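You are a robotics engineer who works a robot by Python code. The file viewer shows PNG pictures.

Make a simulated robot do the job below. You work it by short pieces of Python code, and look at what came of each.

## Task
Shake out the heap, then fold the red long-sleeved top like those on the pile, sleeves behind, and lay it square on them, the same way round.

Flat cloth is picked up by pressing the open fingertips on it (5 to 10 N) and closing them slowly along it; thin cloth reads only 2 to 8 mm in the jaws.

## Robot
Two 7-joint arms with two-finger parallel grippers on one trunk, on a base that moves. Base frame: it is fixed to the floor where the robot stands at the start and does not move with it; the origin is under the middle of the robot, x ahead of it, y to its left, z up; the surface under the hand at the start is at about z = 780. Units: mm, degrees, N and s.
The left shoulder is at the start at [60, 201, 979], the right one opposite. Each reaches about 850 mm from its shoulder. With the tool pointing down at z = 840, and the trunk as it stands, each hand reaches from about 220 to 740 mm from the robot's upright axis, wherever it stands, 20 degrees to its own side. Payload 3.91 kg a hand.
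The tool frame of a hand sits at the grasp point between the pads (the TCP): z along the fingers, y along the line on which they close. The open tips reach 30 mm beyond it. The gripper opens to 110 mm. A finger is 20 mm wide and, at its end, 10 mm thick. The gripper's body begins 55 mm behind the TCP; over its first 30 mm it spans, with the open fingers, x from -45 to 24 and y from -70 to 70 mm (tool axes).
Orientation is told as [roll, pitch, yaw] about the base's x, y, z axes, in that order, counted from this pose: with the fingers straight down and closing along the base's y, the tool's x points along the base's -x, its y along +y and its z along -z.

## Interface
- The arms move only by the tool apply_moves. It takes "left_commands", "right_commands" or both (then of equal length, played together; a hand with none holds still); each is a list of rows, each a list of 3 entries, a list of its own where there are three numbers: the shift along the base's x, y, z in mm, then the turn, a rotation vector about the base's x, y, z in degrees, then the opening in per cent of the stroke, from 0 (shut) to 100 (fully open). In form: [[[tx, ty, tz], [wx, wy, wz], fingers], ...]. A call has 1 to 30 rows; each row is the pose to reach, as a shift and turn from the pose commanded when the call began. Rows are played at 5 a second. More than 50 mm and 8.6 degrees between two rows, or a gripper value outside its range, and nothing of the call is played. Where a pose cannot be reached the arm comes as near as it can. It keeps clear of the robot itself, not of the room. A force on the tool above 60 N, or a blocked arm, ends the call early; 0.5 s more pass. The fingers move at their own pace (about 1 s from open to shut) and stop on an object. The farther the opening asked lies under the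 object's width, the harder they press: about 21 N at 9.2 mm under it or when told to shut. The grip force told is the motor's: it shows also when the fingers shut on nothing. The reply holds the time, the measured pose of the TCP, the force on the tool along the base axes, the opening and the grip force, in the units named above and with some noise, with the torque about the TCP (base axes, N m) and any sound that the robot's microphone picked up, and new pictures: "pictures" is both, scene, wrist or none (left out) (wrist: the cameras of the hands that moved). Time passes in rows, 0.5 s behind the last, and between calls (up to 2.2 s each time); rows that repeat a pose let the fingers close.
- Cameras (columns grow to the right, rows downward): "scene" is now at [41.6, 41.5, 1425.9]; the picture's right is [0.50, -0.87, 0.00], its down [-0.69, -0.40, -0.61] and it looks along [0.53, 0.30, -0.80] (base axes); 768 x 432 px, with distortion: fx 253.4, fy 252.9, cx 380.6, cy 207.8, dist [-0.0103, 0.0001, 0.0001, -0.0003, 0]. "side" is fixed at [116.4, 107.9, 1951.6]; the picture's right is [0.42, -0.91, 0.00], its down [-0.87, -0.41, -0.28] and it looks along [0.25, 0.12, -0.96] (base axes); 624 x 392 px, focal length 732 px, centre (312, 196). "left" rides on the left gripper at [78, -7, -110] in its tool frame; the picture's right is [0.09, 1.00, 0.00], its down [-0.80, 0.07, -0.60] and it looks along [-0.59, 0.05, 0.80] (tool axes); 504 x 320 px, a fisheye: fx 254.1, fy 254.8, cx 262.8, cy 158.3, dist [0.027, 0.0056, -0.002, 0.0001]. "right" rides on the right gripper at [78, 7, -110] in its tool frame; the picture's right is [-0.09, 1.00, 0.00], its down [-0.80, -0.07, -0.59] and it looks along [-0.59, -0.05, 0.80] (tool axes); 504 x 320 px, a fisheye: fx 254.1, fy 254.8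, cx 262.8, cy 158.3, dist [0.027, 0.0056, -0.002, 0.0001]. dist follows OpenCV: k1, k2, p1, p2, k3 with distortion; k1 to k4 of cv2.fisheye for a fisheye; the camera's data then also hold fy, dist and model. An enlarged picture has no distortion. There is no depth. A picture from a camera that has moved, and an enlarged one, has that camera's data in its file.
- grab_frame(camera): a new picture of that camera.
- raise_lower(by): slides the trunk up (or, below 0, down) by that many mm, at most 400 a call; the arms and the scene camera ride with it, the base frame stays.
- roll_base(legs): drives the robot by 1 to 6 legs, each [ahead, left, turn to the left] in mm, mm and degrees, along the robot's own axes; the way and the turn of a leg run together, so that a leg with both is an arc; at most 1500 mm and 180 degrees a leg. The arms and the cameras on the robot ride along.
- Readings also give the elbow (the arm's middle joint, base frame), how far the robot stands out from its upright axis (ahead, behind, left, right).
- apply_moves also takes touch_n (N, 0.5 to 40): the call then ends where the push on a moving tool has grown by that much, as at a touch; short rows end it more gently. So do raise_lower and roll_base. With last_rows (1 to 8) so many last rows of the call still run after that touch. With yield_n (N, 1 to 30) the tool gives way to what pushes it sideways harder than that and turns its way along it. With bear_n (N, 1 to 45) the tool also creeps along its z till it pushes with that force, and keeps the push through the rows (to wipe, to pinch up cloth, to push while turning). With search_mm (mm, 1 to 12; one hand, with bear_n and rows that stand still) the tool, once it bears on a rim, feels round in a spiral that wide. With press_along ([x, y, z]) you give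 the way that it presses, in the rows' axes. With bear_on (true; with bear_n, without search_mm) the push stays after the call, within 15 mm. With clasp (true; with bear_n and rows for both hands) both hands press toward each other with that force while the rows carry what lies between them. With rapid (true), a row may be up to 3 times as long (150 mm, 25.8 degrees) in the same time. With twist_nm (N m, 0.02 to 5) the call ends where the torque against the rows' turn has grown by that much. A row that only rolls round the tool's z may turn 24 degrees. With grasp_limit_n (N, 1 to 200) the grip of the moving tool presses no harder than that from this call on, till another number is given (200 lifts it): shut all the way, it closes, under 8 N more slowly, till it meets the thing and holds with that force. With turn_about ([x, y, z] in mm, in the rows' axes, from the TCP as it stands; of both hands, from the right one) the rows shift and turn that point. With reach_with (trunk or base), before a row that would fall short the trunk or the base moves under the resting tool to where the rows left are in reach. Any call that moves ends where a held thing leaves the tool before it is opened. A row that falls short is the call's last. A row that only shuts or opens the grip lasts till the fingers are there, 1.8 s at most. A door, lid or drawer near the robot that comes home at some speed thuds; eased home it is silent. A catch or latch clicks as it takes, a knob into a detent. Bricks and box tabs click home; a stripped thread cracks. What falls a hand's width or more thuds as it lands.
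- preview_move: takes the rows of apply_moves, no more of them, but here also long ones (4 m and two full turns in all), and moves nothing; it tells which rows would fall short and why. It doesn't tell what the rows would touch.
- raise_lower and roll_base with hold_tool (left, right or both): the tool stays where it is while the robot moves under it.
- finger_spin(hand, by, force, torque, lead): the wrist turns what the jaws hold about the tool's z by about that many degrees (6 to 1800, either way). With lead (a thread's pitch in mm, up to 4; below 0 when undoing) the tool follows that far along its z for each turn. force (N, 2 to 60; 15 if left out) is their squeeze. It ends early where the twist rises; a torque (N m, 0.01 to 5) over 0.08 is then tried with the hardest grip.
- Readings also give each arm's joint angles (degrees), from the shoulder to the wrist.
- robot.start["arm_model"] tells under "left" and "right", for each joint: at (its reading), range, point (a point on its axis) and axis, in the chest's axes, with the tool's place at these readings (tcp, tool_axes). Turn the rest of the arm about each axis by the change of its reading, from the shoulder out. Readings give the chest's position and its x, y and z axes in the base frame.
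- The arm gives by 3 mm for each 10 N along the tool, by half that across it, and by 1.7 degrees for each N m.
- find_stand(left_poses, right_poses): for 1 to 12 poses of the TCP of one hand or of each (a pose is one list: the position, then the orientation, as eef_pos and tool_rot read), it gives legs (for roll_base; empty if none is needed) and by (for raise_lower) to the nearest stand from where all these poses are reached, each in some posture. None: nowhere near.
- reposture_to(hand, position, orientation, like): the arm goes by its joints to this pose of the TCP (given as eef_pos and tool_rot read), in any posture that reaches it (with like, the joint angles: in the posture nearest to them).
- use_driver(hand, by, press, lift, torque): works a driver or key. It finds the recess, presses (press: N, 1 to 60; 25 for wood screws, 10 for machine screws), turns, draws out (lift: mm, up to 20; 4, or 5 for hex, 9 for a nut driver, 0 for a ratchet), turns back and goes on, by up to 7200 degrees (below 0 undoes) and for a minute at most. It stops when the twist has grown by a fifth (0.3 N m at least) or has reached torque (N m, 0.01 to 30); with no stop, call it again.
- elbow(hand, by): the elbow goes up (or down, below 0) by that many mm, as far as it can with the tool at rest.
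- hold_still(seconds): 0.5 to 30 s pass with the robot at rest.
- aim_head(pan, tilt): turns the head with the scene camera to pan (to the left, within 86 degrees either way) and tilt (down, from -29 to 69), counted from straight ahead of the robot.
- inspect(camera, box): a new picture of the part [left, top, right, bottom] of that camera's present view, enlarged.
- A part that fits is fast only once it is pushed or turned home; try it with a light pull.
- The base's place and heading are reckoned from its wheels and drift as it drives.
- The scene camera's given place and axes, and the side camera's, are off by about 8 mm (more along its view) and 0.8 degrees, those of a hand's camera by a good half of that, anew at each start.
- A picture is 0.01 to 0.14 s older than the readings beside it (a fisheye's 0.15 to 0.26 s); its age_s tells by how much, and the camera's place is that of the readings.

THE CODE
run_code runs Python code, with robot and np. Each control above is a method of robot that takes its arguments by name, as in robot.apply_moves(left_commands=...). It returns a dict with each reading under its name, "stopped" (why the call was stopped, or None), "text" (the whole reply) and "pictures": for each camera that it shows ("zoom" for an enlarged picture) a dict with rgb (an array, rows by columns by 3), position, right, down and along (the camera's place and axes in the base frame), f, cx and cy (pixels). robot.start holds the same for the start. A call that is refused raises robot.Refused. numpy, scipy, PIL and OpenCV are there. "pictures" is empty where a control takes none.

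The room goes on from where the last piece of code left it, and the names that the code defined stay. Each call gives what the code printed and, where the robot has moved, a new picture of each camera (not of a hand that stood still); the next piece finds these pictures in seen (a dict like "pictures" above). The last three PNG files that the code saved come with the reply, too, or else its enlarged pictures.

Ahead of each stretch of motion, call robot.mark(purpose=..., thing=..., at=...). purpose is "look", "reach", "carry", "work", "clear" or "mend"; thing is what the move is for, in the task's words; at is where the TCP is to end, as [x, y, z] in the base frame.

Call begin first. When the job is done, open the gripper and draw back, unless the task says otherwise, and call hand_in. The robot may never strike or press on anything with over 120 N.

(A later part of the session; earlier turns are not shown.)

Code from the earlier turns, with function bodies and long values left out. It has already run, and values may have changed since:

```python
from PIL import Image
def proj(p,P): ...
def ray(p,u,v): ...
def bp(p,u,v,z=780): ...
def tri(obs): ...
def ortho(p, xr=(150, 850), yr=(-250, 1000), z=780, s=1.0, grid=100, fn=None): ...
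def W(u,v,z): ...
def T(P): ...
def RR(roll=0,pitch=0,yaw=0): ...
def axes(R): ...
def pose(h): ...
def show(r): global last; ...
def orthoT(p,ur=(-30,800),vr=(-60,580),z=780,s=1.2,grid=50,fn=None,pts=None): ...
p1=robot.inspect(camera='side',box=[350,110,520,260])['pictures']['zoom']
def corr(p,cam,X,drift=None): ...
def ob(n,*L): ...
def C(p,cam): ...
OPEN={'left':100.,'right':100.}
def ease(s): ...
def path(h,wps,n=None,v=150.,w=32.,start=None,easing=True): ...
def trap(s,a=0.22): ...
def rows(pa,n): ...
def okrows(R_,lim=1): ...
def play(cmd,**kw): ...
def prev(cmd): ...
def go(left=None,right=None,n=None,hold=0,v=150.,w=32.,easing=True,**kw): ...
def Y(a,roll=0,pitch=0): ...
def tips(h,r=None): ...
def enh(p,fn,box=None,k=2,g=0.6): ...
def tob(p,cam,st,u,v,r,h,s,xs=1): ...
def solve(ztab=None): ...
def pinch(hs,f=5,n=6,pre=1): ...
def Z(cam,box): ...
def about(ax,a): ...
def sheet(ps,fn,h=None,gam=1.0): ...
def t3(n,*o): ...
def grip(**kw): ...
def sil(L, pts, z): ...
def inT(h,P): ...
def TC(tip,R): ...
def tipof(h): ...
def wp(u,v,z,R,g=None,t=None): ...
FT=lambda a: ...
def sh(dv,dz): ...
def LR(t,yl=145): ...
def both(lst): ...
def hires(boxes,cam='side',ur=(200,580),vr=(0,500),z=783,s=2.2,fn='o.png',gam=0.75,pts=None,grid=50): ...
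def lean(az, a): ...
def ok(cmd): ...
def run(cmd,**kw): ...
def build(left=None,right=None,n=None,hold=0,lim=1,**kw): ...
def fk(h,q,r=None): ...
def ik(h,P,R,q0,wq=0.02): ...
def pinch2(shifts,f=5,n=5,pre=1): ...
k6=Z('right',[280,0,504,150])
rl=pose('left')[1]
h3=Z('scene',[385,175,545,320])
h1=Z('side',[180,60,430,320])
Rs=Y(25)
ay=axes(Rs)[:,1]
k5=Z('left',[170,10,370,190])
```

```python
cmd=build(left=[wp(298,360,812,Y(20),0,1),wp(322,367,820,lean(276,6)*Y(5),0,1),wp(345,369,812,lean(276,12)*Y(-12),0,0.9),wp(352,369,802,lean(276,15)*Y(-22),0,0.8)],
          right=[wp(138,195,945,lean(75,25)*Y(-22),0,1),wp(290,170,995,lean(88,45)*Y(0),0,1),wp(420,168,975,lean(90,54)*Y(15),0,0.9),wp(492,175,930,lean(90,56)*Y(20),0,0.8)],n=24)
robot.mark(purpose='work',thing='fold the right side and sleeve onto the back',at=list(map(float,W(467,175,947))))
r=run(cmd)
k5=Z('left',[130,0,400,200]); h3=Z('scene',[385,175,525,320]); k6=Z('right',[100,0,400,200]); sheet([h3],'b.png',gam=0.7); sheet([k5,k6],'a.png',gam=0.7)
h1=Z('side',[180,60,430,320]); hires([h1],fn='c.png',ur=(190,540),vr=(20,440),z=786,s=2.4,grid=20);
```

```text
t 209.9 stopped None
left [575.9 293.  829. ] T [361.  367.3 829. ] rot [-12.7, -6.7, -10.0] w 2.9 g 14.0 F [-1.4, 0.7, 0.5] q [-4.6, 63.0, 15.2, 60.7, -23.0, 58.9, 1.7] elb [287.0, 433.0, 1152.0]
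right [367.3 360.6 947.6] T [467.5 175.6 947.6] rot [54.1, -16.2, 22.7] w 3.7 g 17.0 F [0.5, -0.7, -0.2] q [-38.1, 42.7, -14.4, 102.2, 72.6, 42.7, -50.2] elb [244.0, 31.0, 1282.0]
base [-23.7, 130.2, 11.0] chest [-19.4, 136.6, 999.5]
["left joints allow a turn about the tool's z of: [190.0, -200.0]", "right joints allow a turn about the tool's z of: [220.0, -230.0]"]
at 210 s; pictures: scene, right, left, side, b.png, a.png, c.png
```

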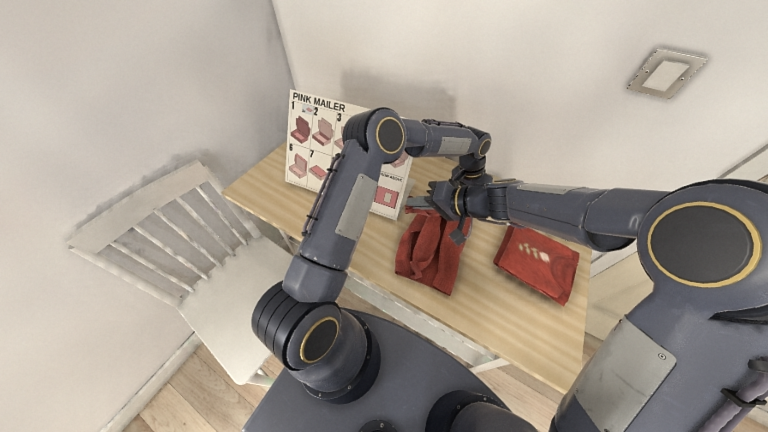

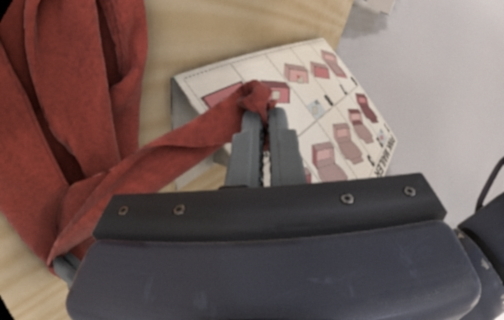

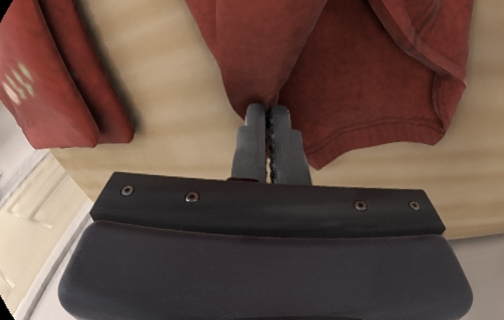

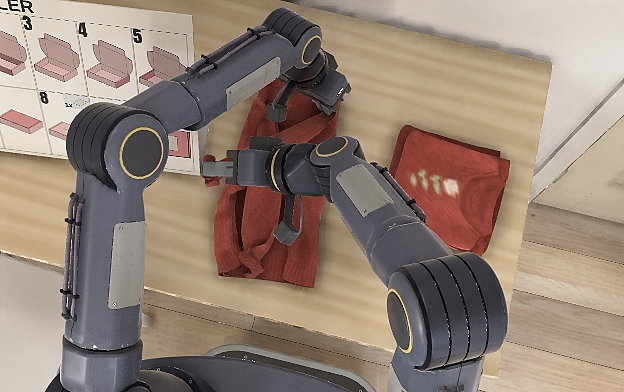

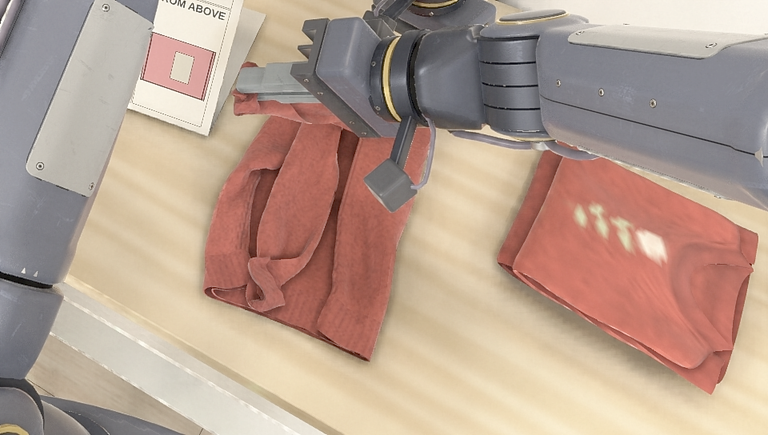

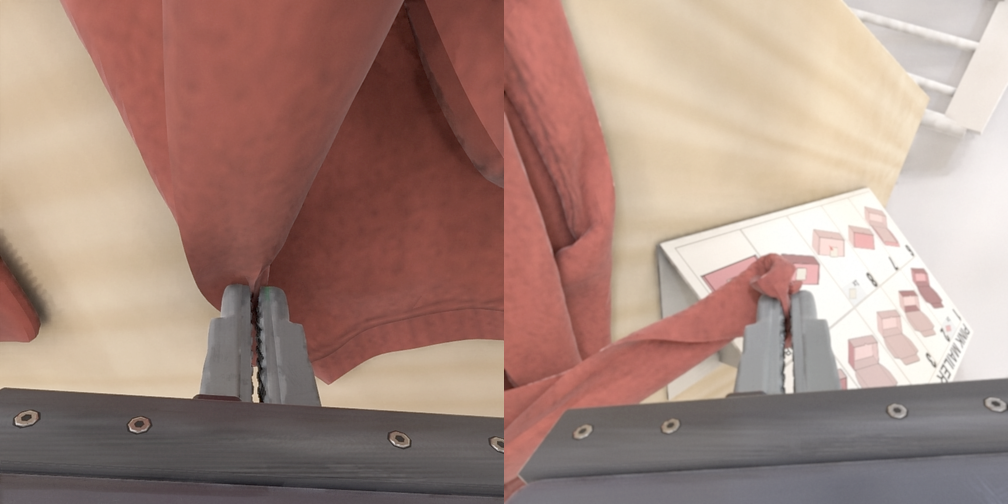

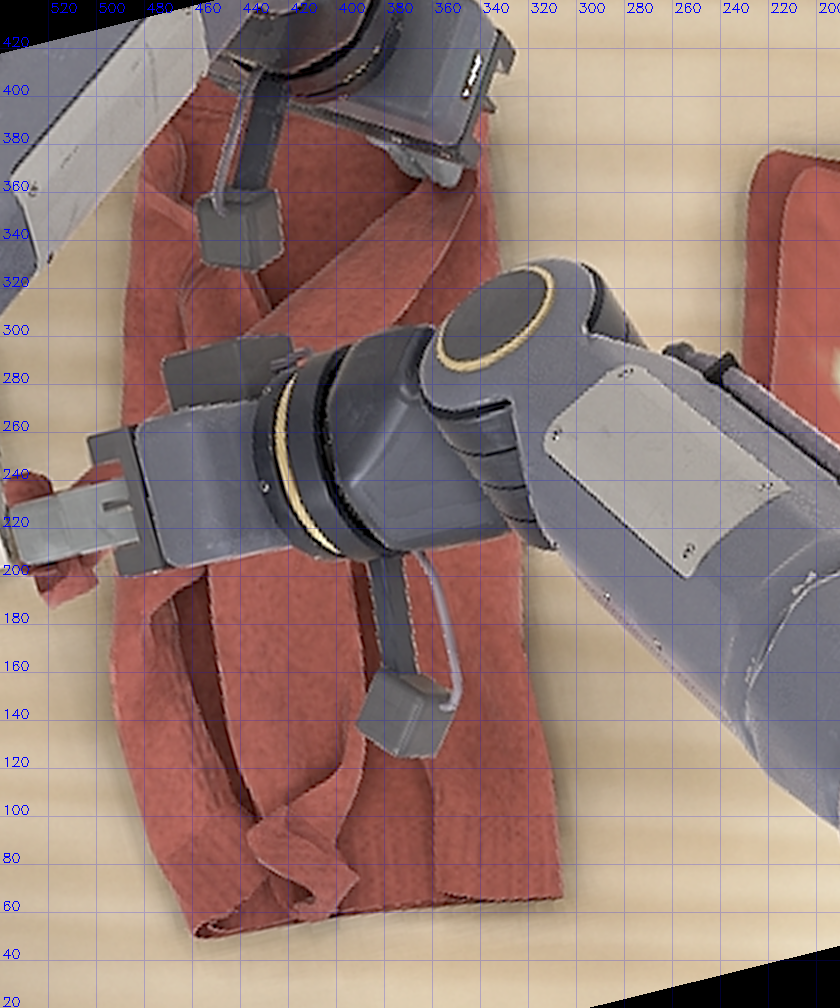

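```python
cmd=build(left=[wp(350,369,798,lean(276,15)*Y(-22),0,1)],
          right=[wp(435,142,895,lean(80,42)*Y(-15),0,1),wp(380,112,845,lean(60,25)*Y(-55),0,1),wp(356,102,802,lean(30,15)*Y(-85),0,0.9)],n=18)
robot.mark(purpose='work',thing='fold the right sleeve down the back',at=list(map(float,W(352,95,831))))
r=run(cmd)
k5=Z('left',[130,0,400,200]); h3=Z('scene',[385,175,525,320]); k6=Z('right',[180,0,504,220]); sheet([h3],'b.png',gam=0.7); sheet([k5,k6],'a.png',gam=0.7)
h1=Z('side',[180,60,430,320]); hires([h1],fn='c.png',ur=(190,540),vr=(20,440),z=786,s=2.4,grid=20);
```

```text
t 214.5 stopped None
left [577.9 290.  826.2] T [357.7 368.7 826.2] rot [-13.5, -7.0, -10.3] w 2.9 g 14.3 F [-0.3, -0.1, 0.1] q [-4.4, 63.8, 15.7, 59.9, -22.7, 58.7, 1.0] elb [289.0, 433.0, 1148.0]
right [310.1 233.  831. ] T [353.3  94.9 831. ] rot [13.8, 5.9, -73.1] w 3.7 g 16.8 F [0.3, 0.0, 0.3] q [-84.5, 58.9, -54.6, 122.2, 62.9, 29.5, 71.3] elb [62.0, 162.0, 1262.0]
base [-23.7, 130.2, 11.0] chest [-19.9, 136.8, 999.4]
["left joints allow a turn about the tool's z of: [190.0, -200.0]", "right joints allow a turn about the tool's z of: [110.0, -360.0]"]
at 215 s; pictures: scene, right, left, side, b.png, a.png, c.png
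```

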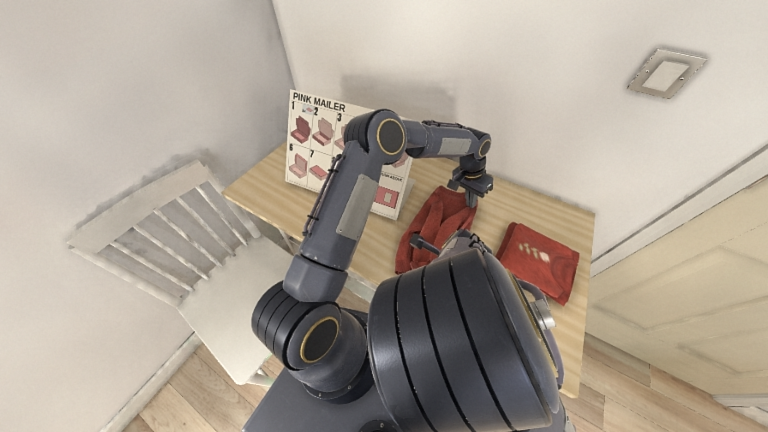

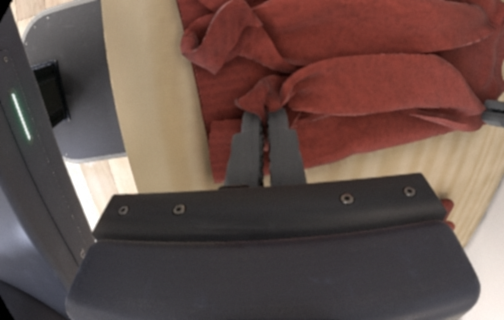

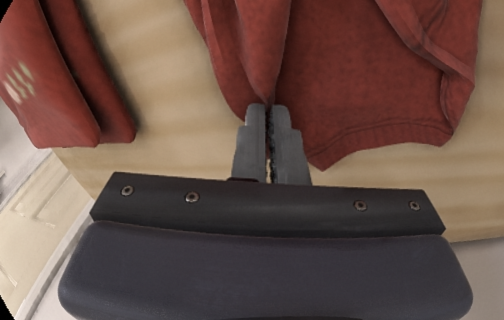

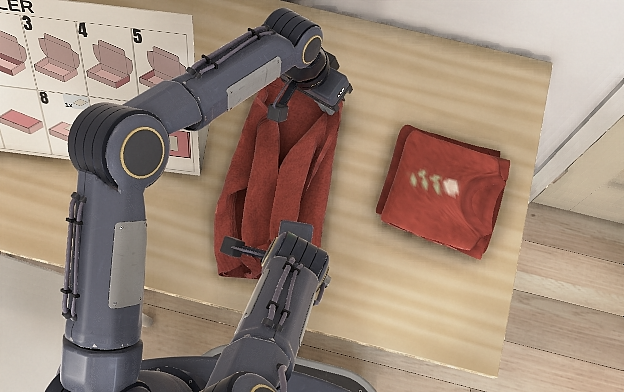

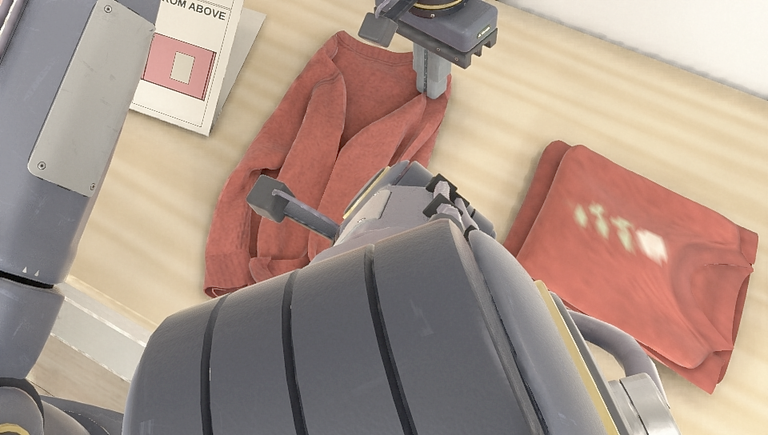

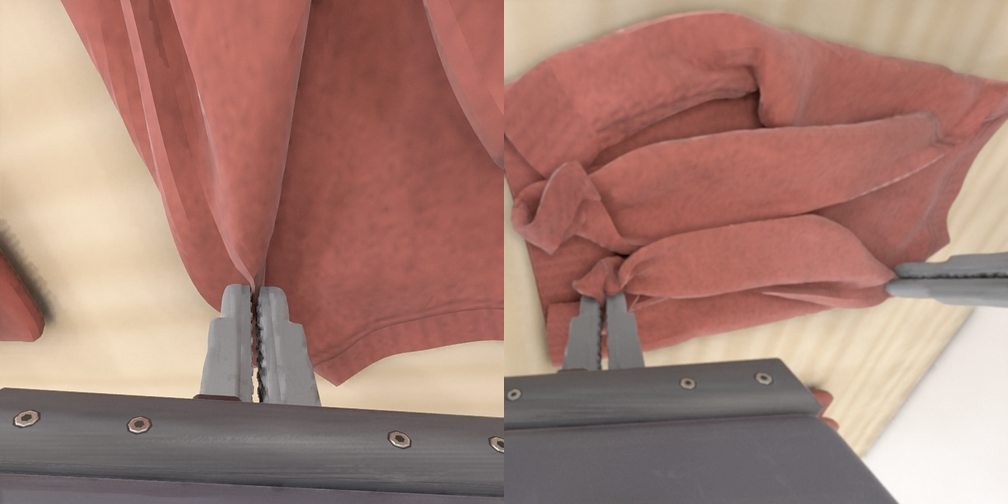

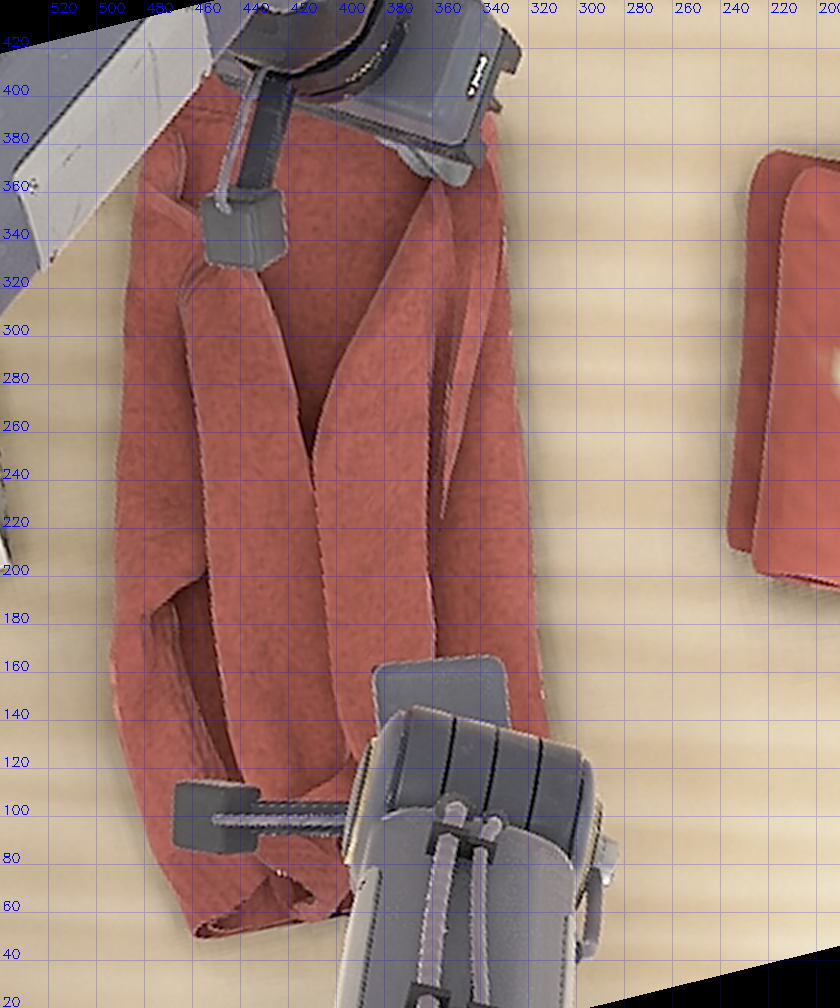

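```python
rl=pose('left')[1]; rr=pose('right')[1]
cmd=build(left=[wp(350,369,797,rl,18,0.7),wp(366,368,850,rl,22,0.7),wp(430,290,900,Y(0),26,1.2),wp(470,200,900,Y(5),28,1.1)],
          right=[wp(356,102,800,rr,20,0.7),wp(350,90,855,rr,24,0.7),wp(240,105,885,lean(30,6)*Y(-40),60,1.2),wp(140,140,880,Y(0),100,1.1)],n=20)
robot.mark(purpose='clear',thing='red top',at=list(map(float,W(140,140,910))))
r=run(cmd)
k5=Z('left',[130,0,400,200]); h3=Z('scene',[385,175,525,320]); k6=Z('right',[130,0,400,200]); sheet([h3],'b.png',gam=0.7); sheet([k5,k6],'a.png',gam=0.7)
h1=Z('side',[180,50,430,200]); h2=Z('side',[180,160,430,320]); h4=Z('side',[360,105,530,265]); hires([h1,h2,h4],fn='c.png',ur=(20,540),vr=(20,440),z=790,s=2.2,grid=20);
```

```text
t 221.7 stopped None
left [391.2 367.  930.3] T [469.2 200.3 930.3] rot [-0.1, -0.1, 16.0] w 27.3 g 0.0 F [-0.2, 0.0, 0.4] q [-10.0, 27.1, 5.4, 100.8, -25.3, 60.0, 34.0] elb [132.0, 451.0, 1291.0]
right [396.2  31.6 909.7] T [139.1 140.6 909.7] rot [0.2, 0.4, 11.0] w 99.9 g 0.1 F [0.1, -0.3, 0.5] q [-50.8, 26.9, -51.0, 115.1, 1.0, 48.5, 2.4] elb [169.0, -24.0, 1323.0]
base [-23.7, 130.2, 11.0] chest [-20.1, 136.2, 999.2]
["left joints allow a turn about the tool's z of: [230.0, -210.0]", "right joints allow a turn about the tool's z of: [230.0, -200.0]"]
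at 222 s; pictures: scene, right, left, side, b.png, a.png, c.png
```

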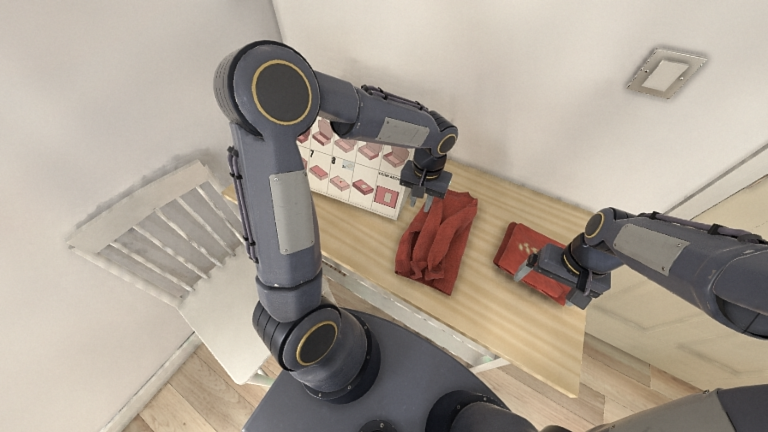

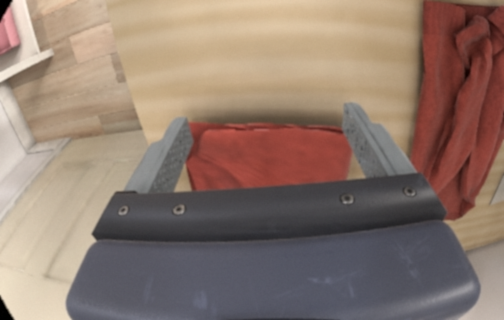

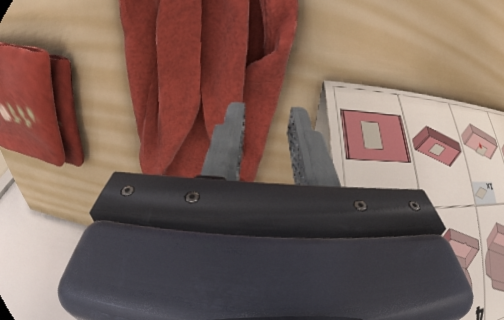

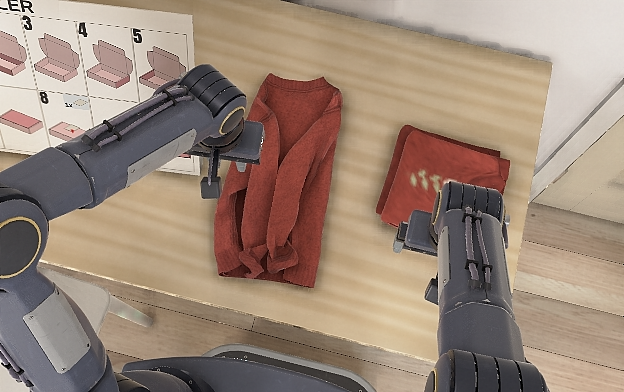

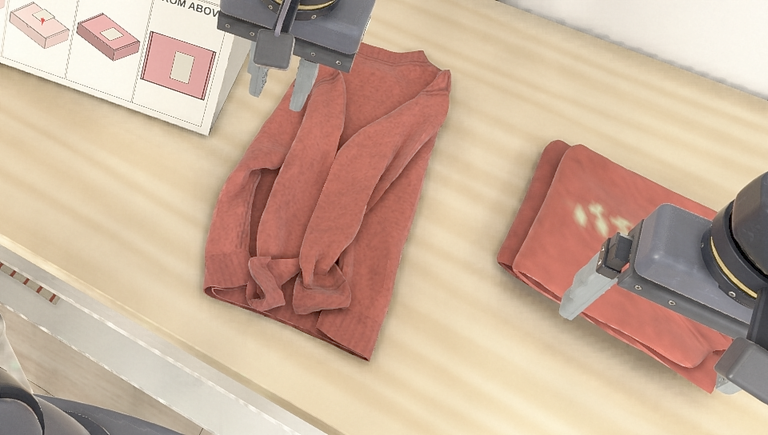

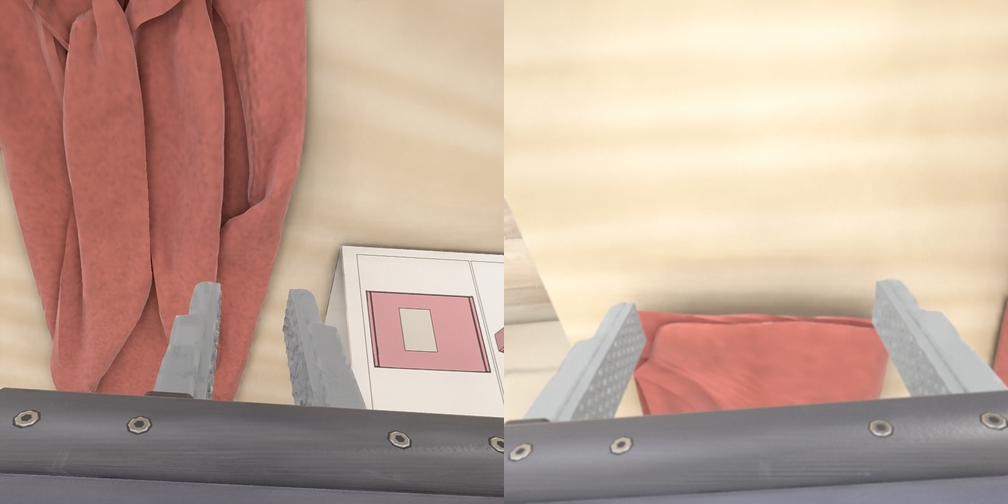

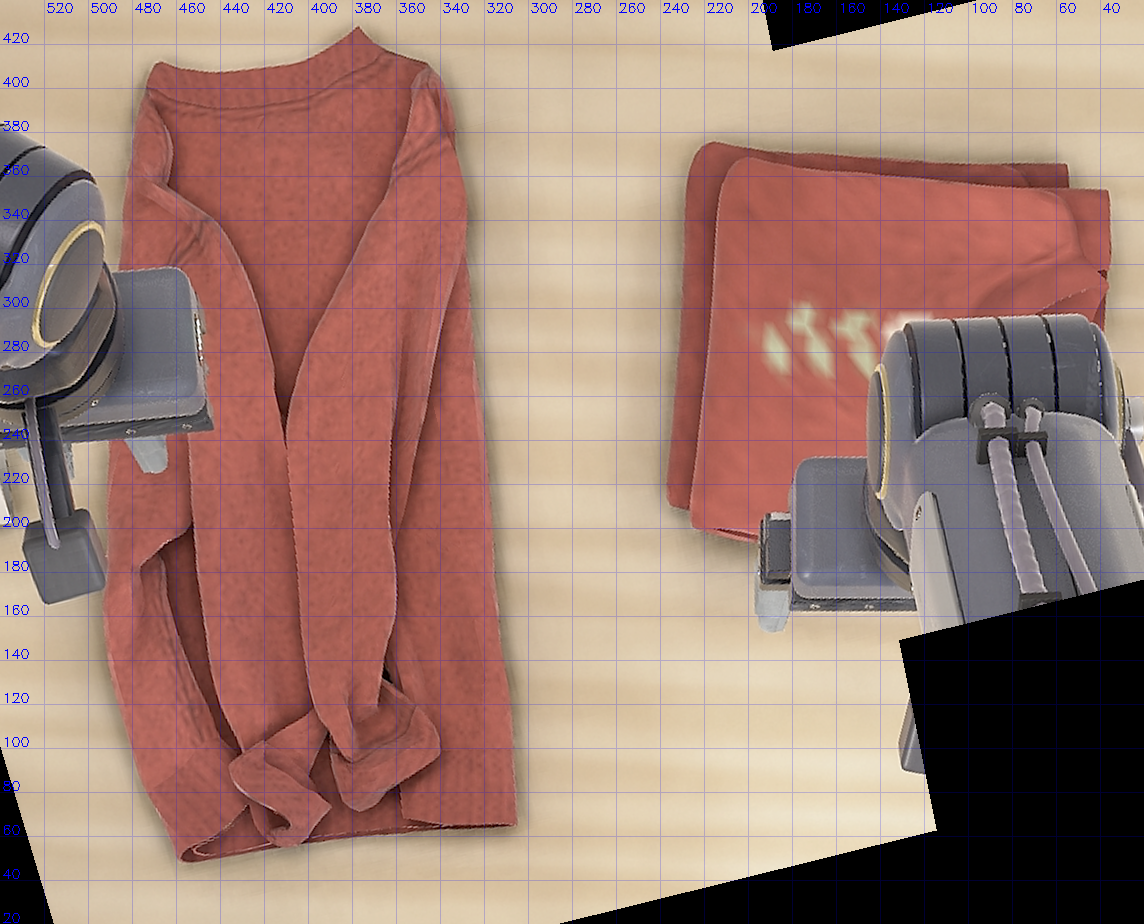

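```python
p1n=Z('side',[350,110,520,260])
a=orthoT(C(p1,'side'),ur=(20,260),vr=(160,390),z=812,s=3,grid=20); b=orthoT(C(p1n,'side'),ur=(20,260),vr=(160,390),z=812,s=3,grid=20)
Image.fromarray(np.hstack([a,b])).save('a.png')
k8=Z('left',[0,30,110,180]); k9=Z('scene',[485,205,595,315]); sheet([k8,k9],'b.png',gam=0.7)
k5=Z('left',[210,30,330,150]); enh(k5,'c.png',k=1.6)
```

```text
at 222 s; pictures: a.png, b.png, c.png
```

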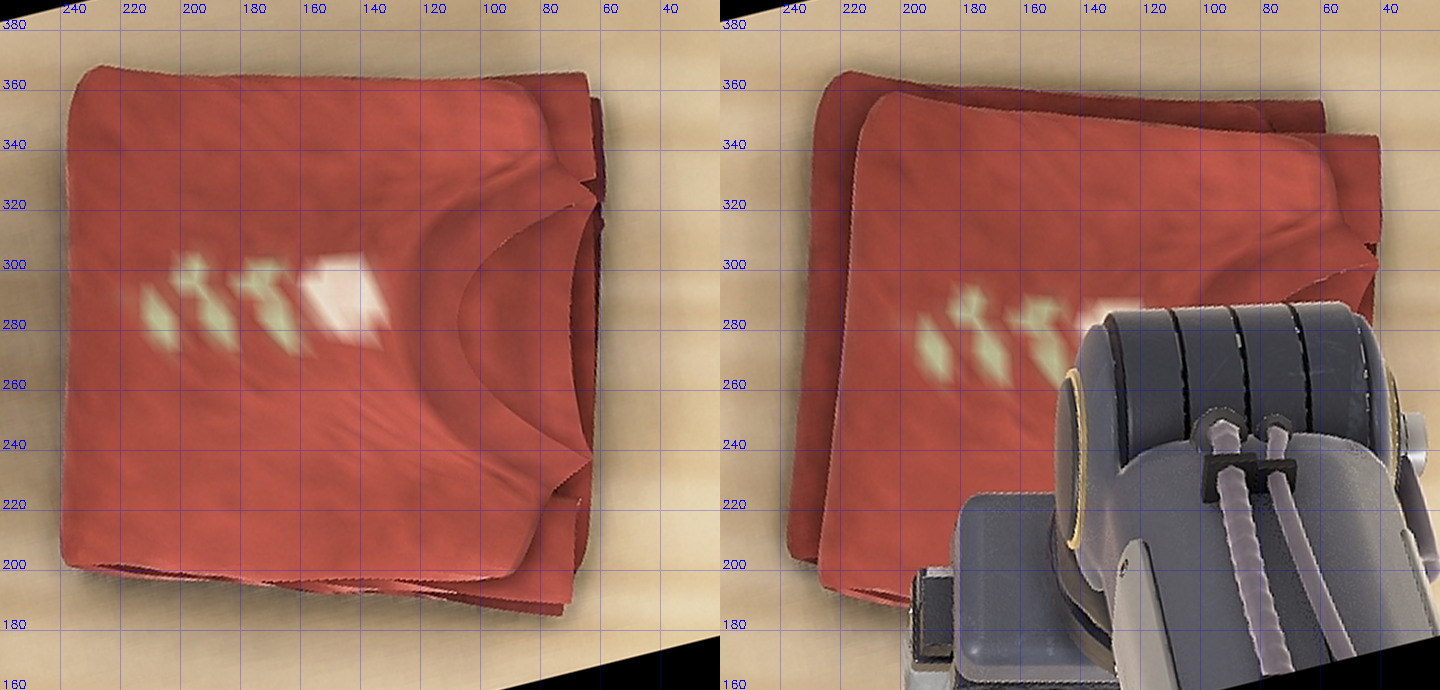

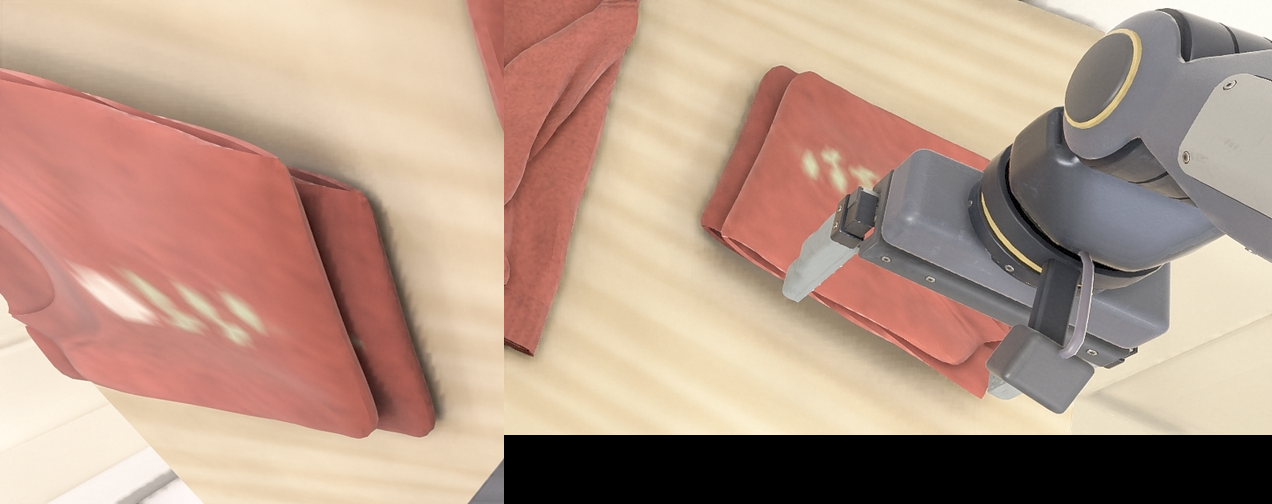

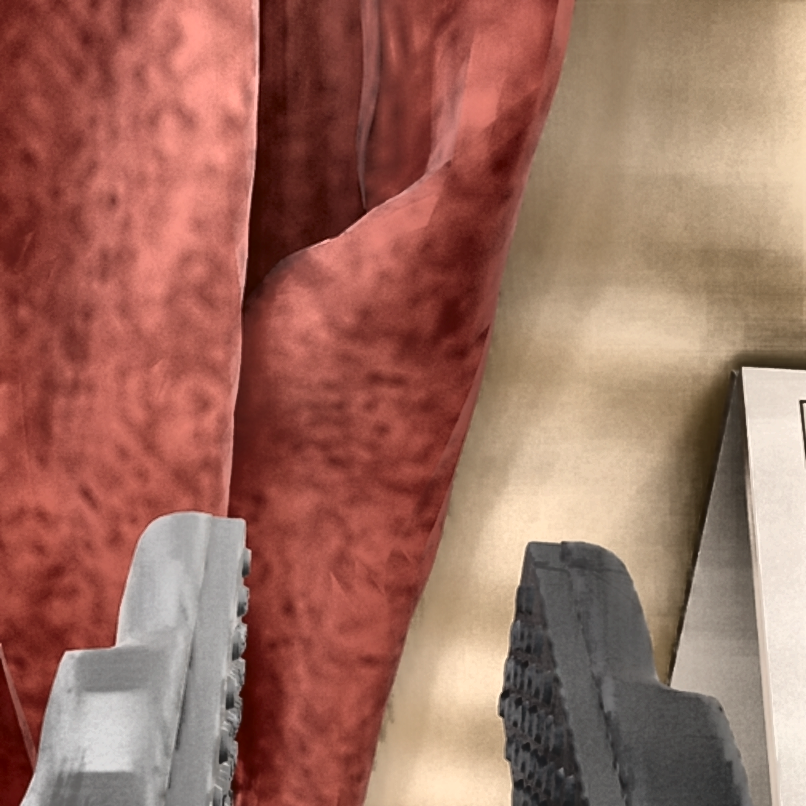

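```python
Rp=Y(-4.7)
robot.mark(purpose='mend',thing='square the upper top of the pile again',at=list(map(float,W(140,186,828))))
r=run(build(right=[wp(140,152,835,Rp,100,0.7),wp(140,163,799,Rp,100,0.6),wp(140,186.5,799,Rp,100,1.1)],n=13))
k6=Z('right',[130,0,400,200]); p1n=Z('side',[350,110,520,260])
b=orthoT(C(p1n,'side'),ur=(20,260),vr=(160,390),z=812,s=3,grid=20); Image.fromarray(np.hstack([a,b])).save('a.png'); k9=Z('scene',[485,205,595,315]); sheet([k6,k9],'b.png',gam=0.7)
```

```text
t 224.8 stopped None
left [391.3 367.4 930.5] T [469.6 200.5 930.5] rot [-0.2, 0.0, 16.0] w 27.3 g 0.0 F [-0.1, 0.2, 0.3] q [-10.0, 27.0, 5.4, 100.8, -25.3, 60.0, 34.0] elb [131.0, 451.0, 1291.0]
right [440.9  41.4 828.9] T [140.1 186.4 828.9] rot [-0.1, 0.1, 6.5] w 99.9 g 0.1 F [-0.9, -0.5, 1.5] q [-35.7, 41.9, -41.2, 109.4, 9.8, 37.9, -0.7] elb [249.0, 22.0, 1281.0]
base [-23.7, 130.2, 11.0] chest [-20.0, 136.4, 999.3]
["right joints allow a turn about the tool's z of: [220.0, -220.0]"]
at 225 s; pictures: scene, right, side, a.png, b.png
```

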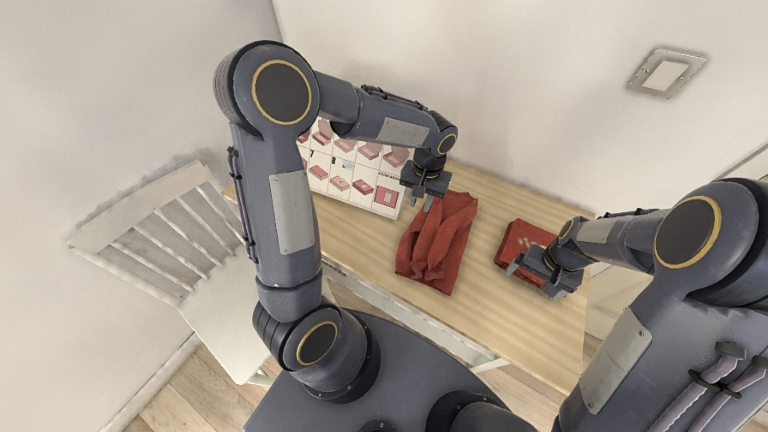

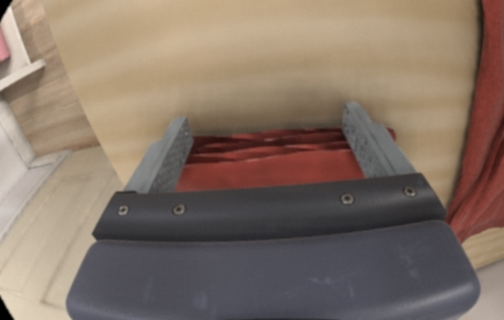

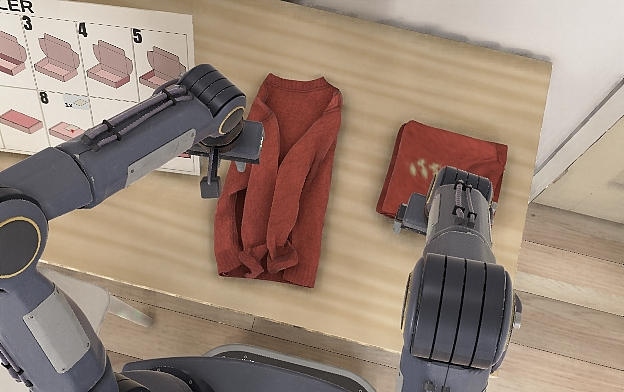

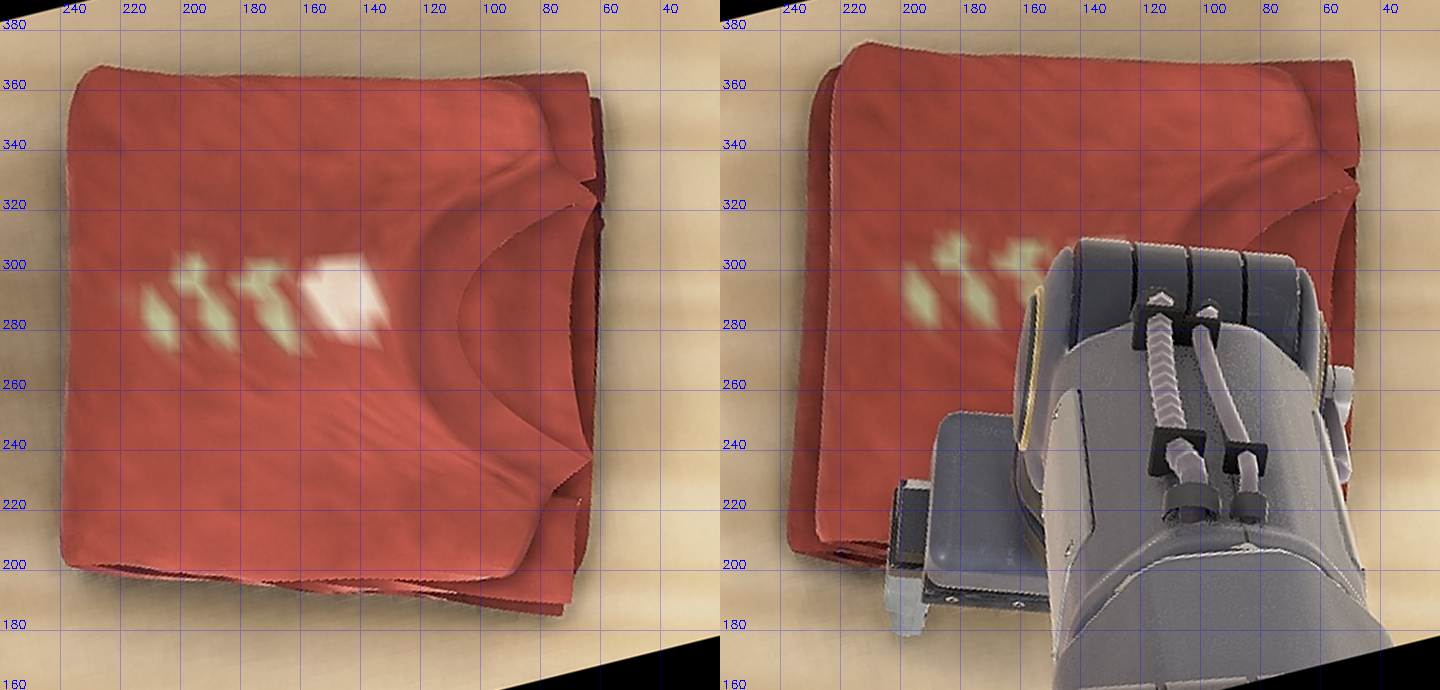

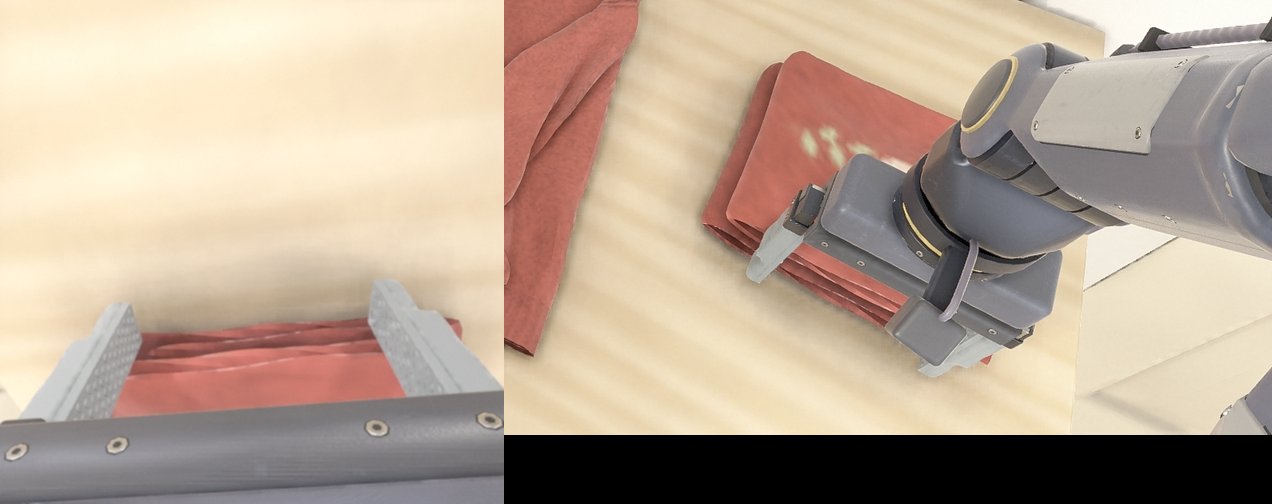

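```python
print(T(tipof('left')),T(tipof('right')),OPEN)
```

```text
[469.5 200.5 900.5] [140.1 186.3 798.9] {'left': 25.5, 'right': 90.9}
at 225 s; pictures: none, as the robot has not moved
```

```python
pp=Z('side',[350,110,520,260])
b=orthoT(C(pp,'side'),(20,260),(160,390),812,3)
Image.fromarray(np.hstack([a,b])).save('cmp.png')
hires([[180,50,430,200],[180,160,430,320]],ur=(230,580),vr=(0,480),fn='strip.png')
f=robot.grab_frame(camera='side')['pictures']['side']; g=robot.grab_frame(camera='scene')['pictures']['scene']
sheet([f,g],'views.png')
```

```text
at 225 s; pictures: cmp.png, strip.png, views.png
```

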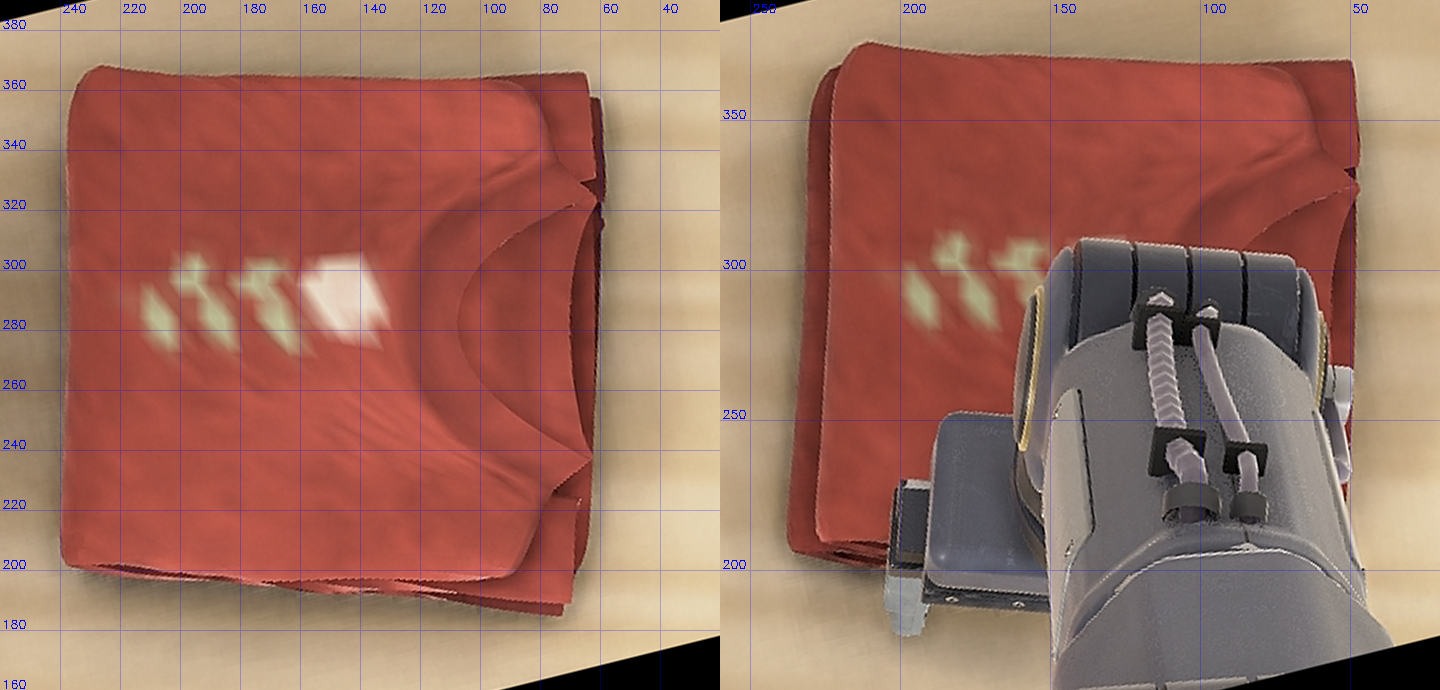

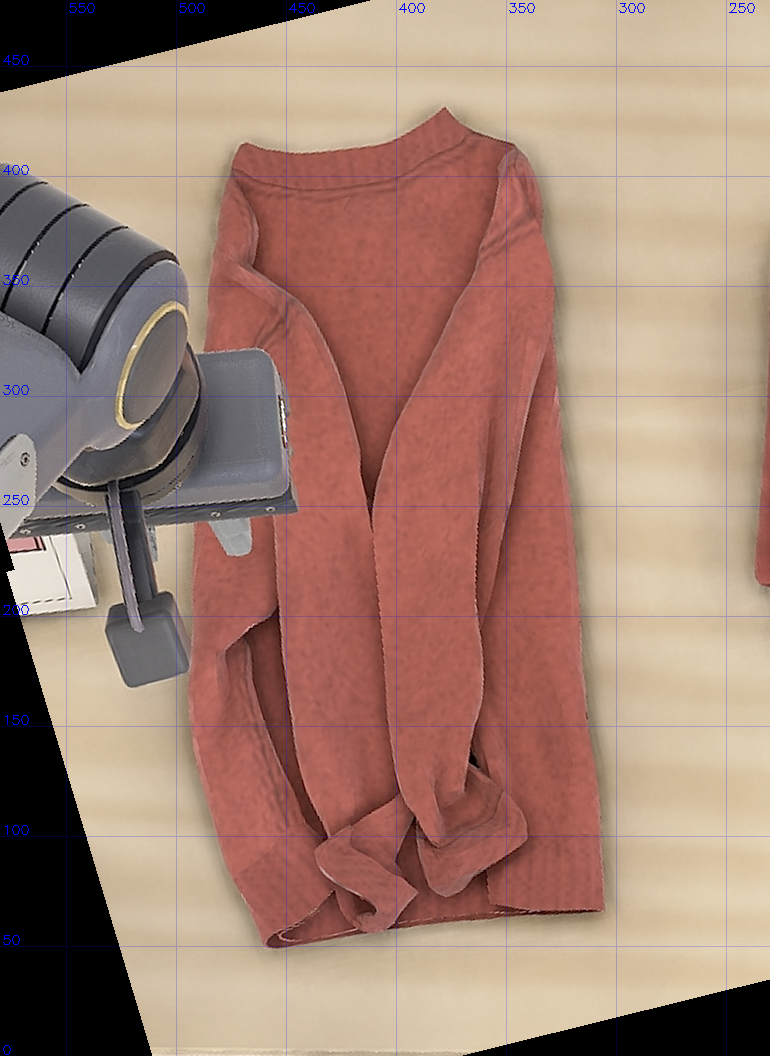

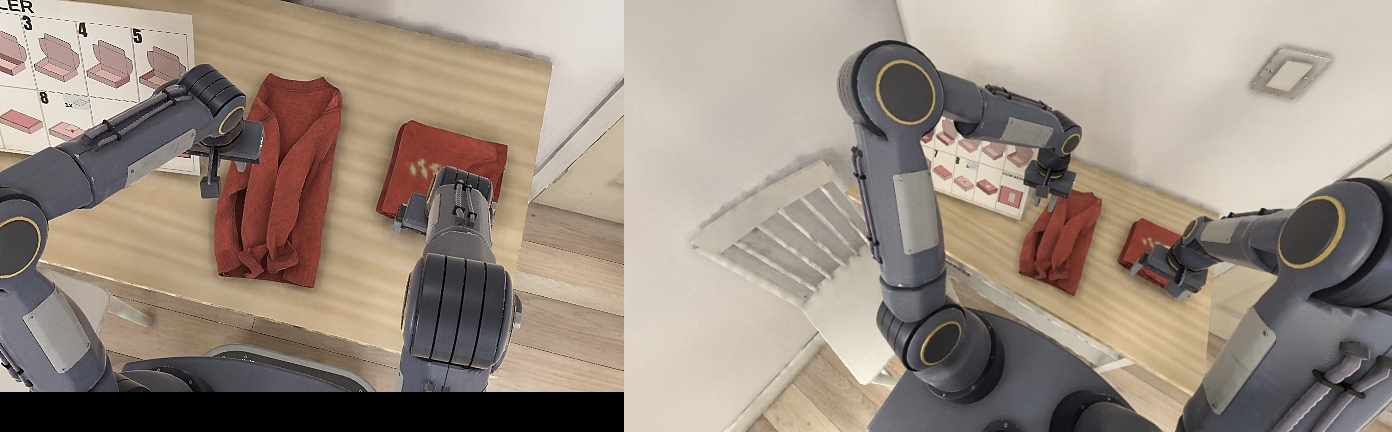

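```python
robot.mark(purpose='mend',thing='upper top of the pile (push it back square)',at=list(W(52,280,829)))
cmd=build(right=[wp(138,174,806,Y(-4.7),100),wp(115,178,835,Y(15),100),wp(45,245,838,Y(70),100),wp(24,279,822,Y(87.5),100),wp(24,280,799,Y(87.5),100)])
prev(cmd)
if ok(cmd):
    r=play(cmd)
    print(T(tipof('right')))
    pp=Z('right',[60,20,460,320])
```

```text
rows 19 every row is in reach
t 228.8 stopped None
left [391.5 367.  930.5] T [469.2 200.6 930.5] rot [-0.1, -0.1, 16.0] w 27.3 g 0.1 F [-0.1, 0.2, 0.1] q [-10.0, 27.0, 5.4, 100.9, -25.3, 60.0, 34.0] elb [131.0, 451.0, 1292.0]
right [554.7 -55.5 828.6] T [ 23.1 279.4 828.6] rot [-0.1, -0.1, 98.6] w 99.9 g 0.1 F [0.3, -0.7, 0.4] q [-2.9, 42.7, -19.4, 85.6, -8.5, 49.5, -93.3] elb [315.0, -79.0, 1237.0]
base [-23.7, 130.2, 11.0] chest [-19.5, 136.0, 999.2]
["right joints allow a turn about the tool's z of: [310.0, -100.0]"]
[ 23.2 279.4 798.6]
at 229 s; pictures: scene, right, side, 335_zoom.png
```

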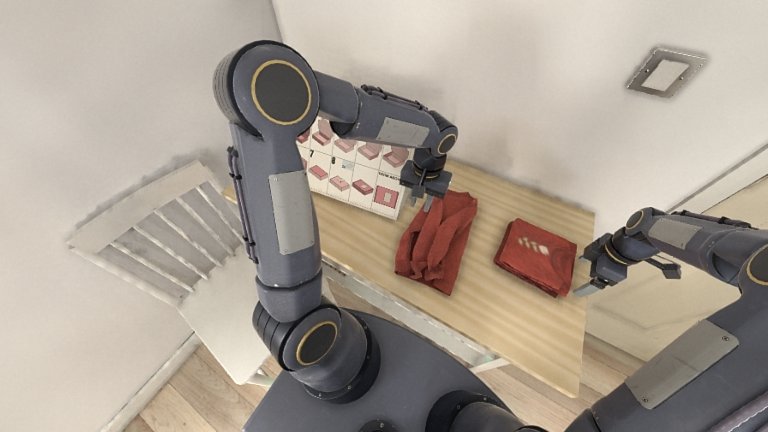

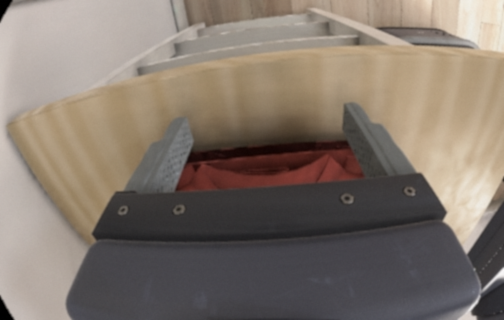

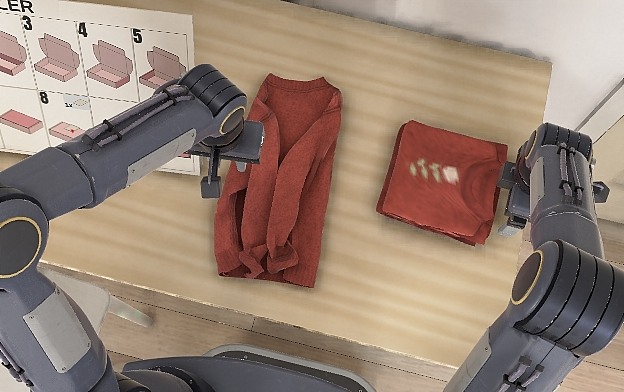

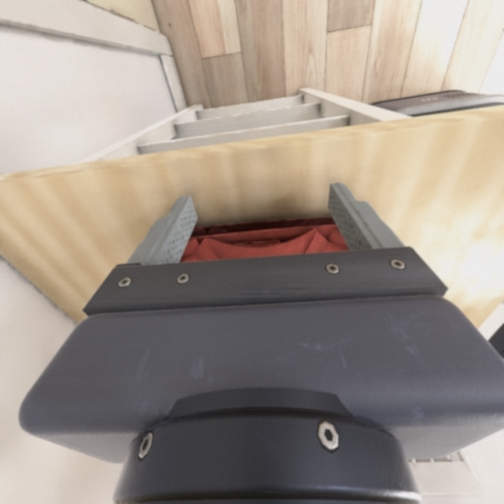

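```python
pp=Z('side',[360,105,530,265])
b=orthoT(C(pp,'side'),(20,260),(160,390),812,3)
Image.fromarray(np.hstack([a,b])).save('cmp.png')
```

```text
at 229 s; pictures: cmp.png
```

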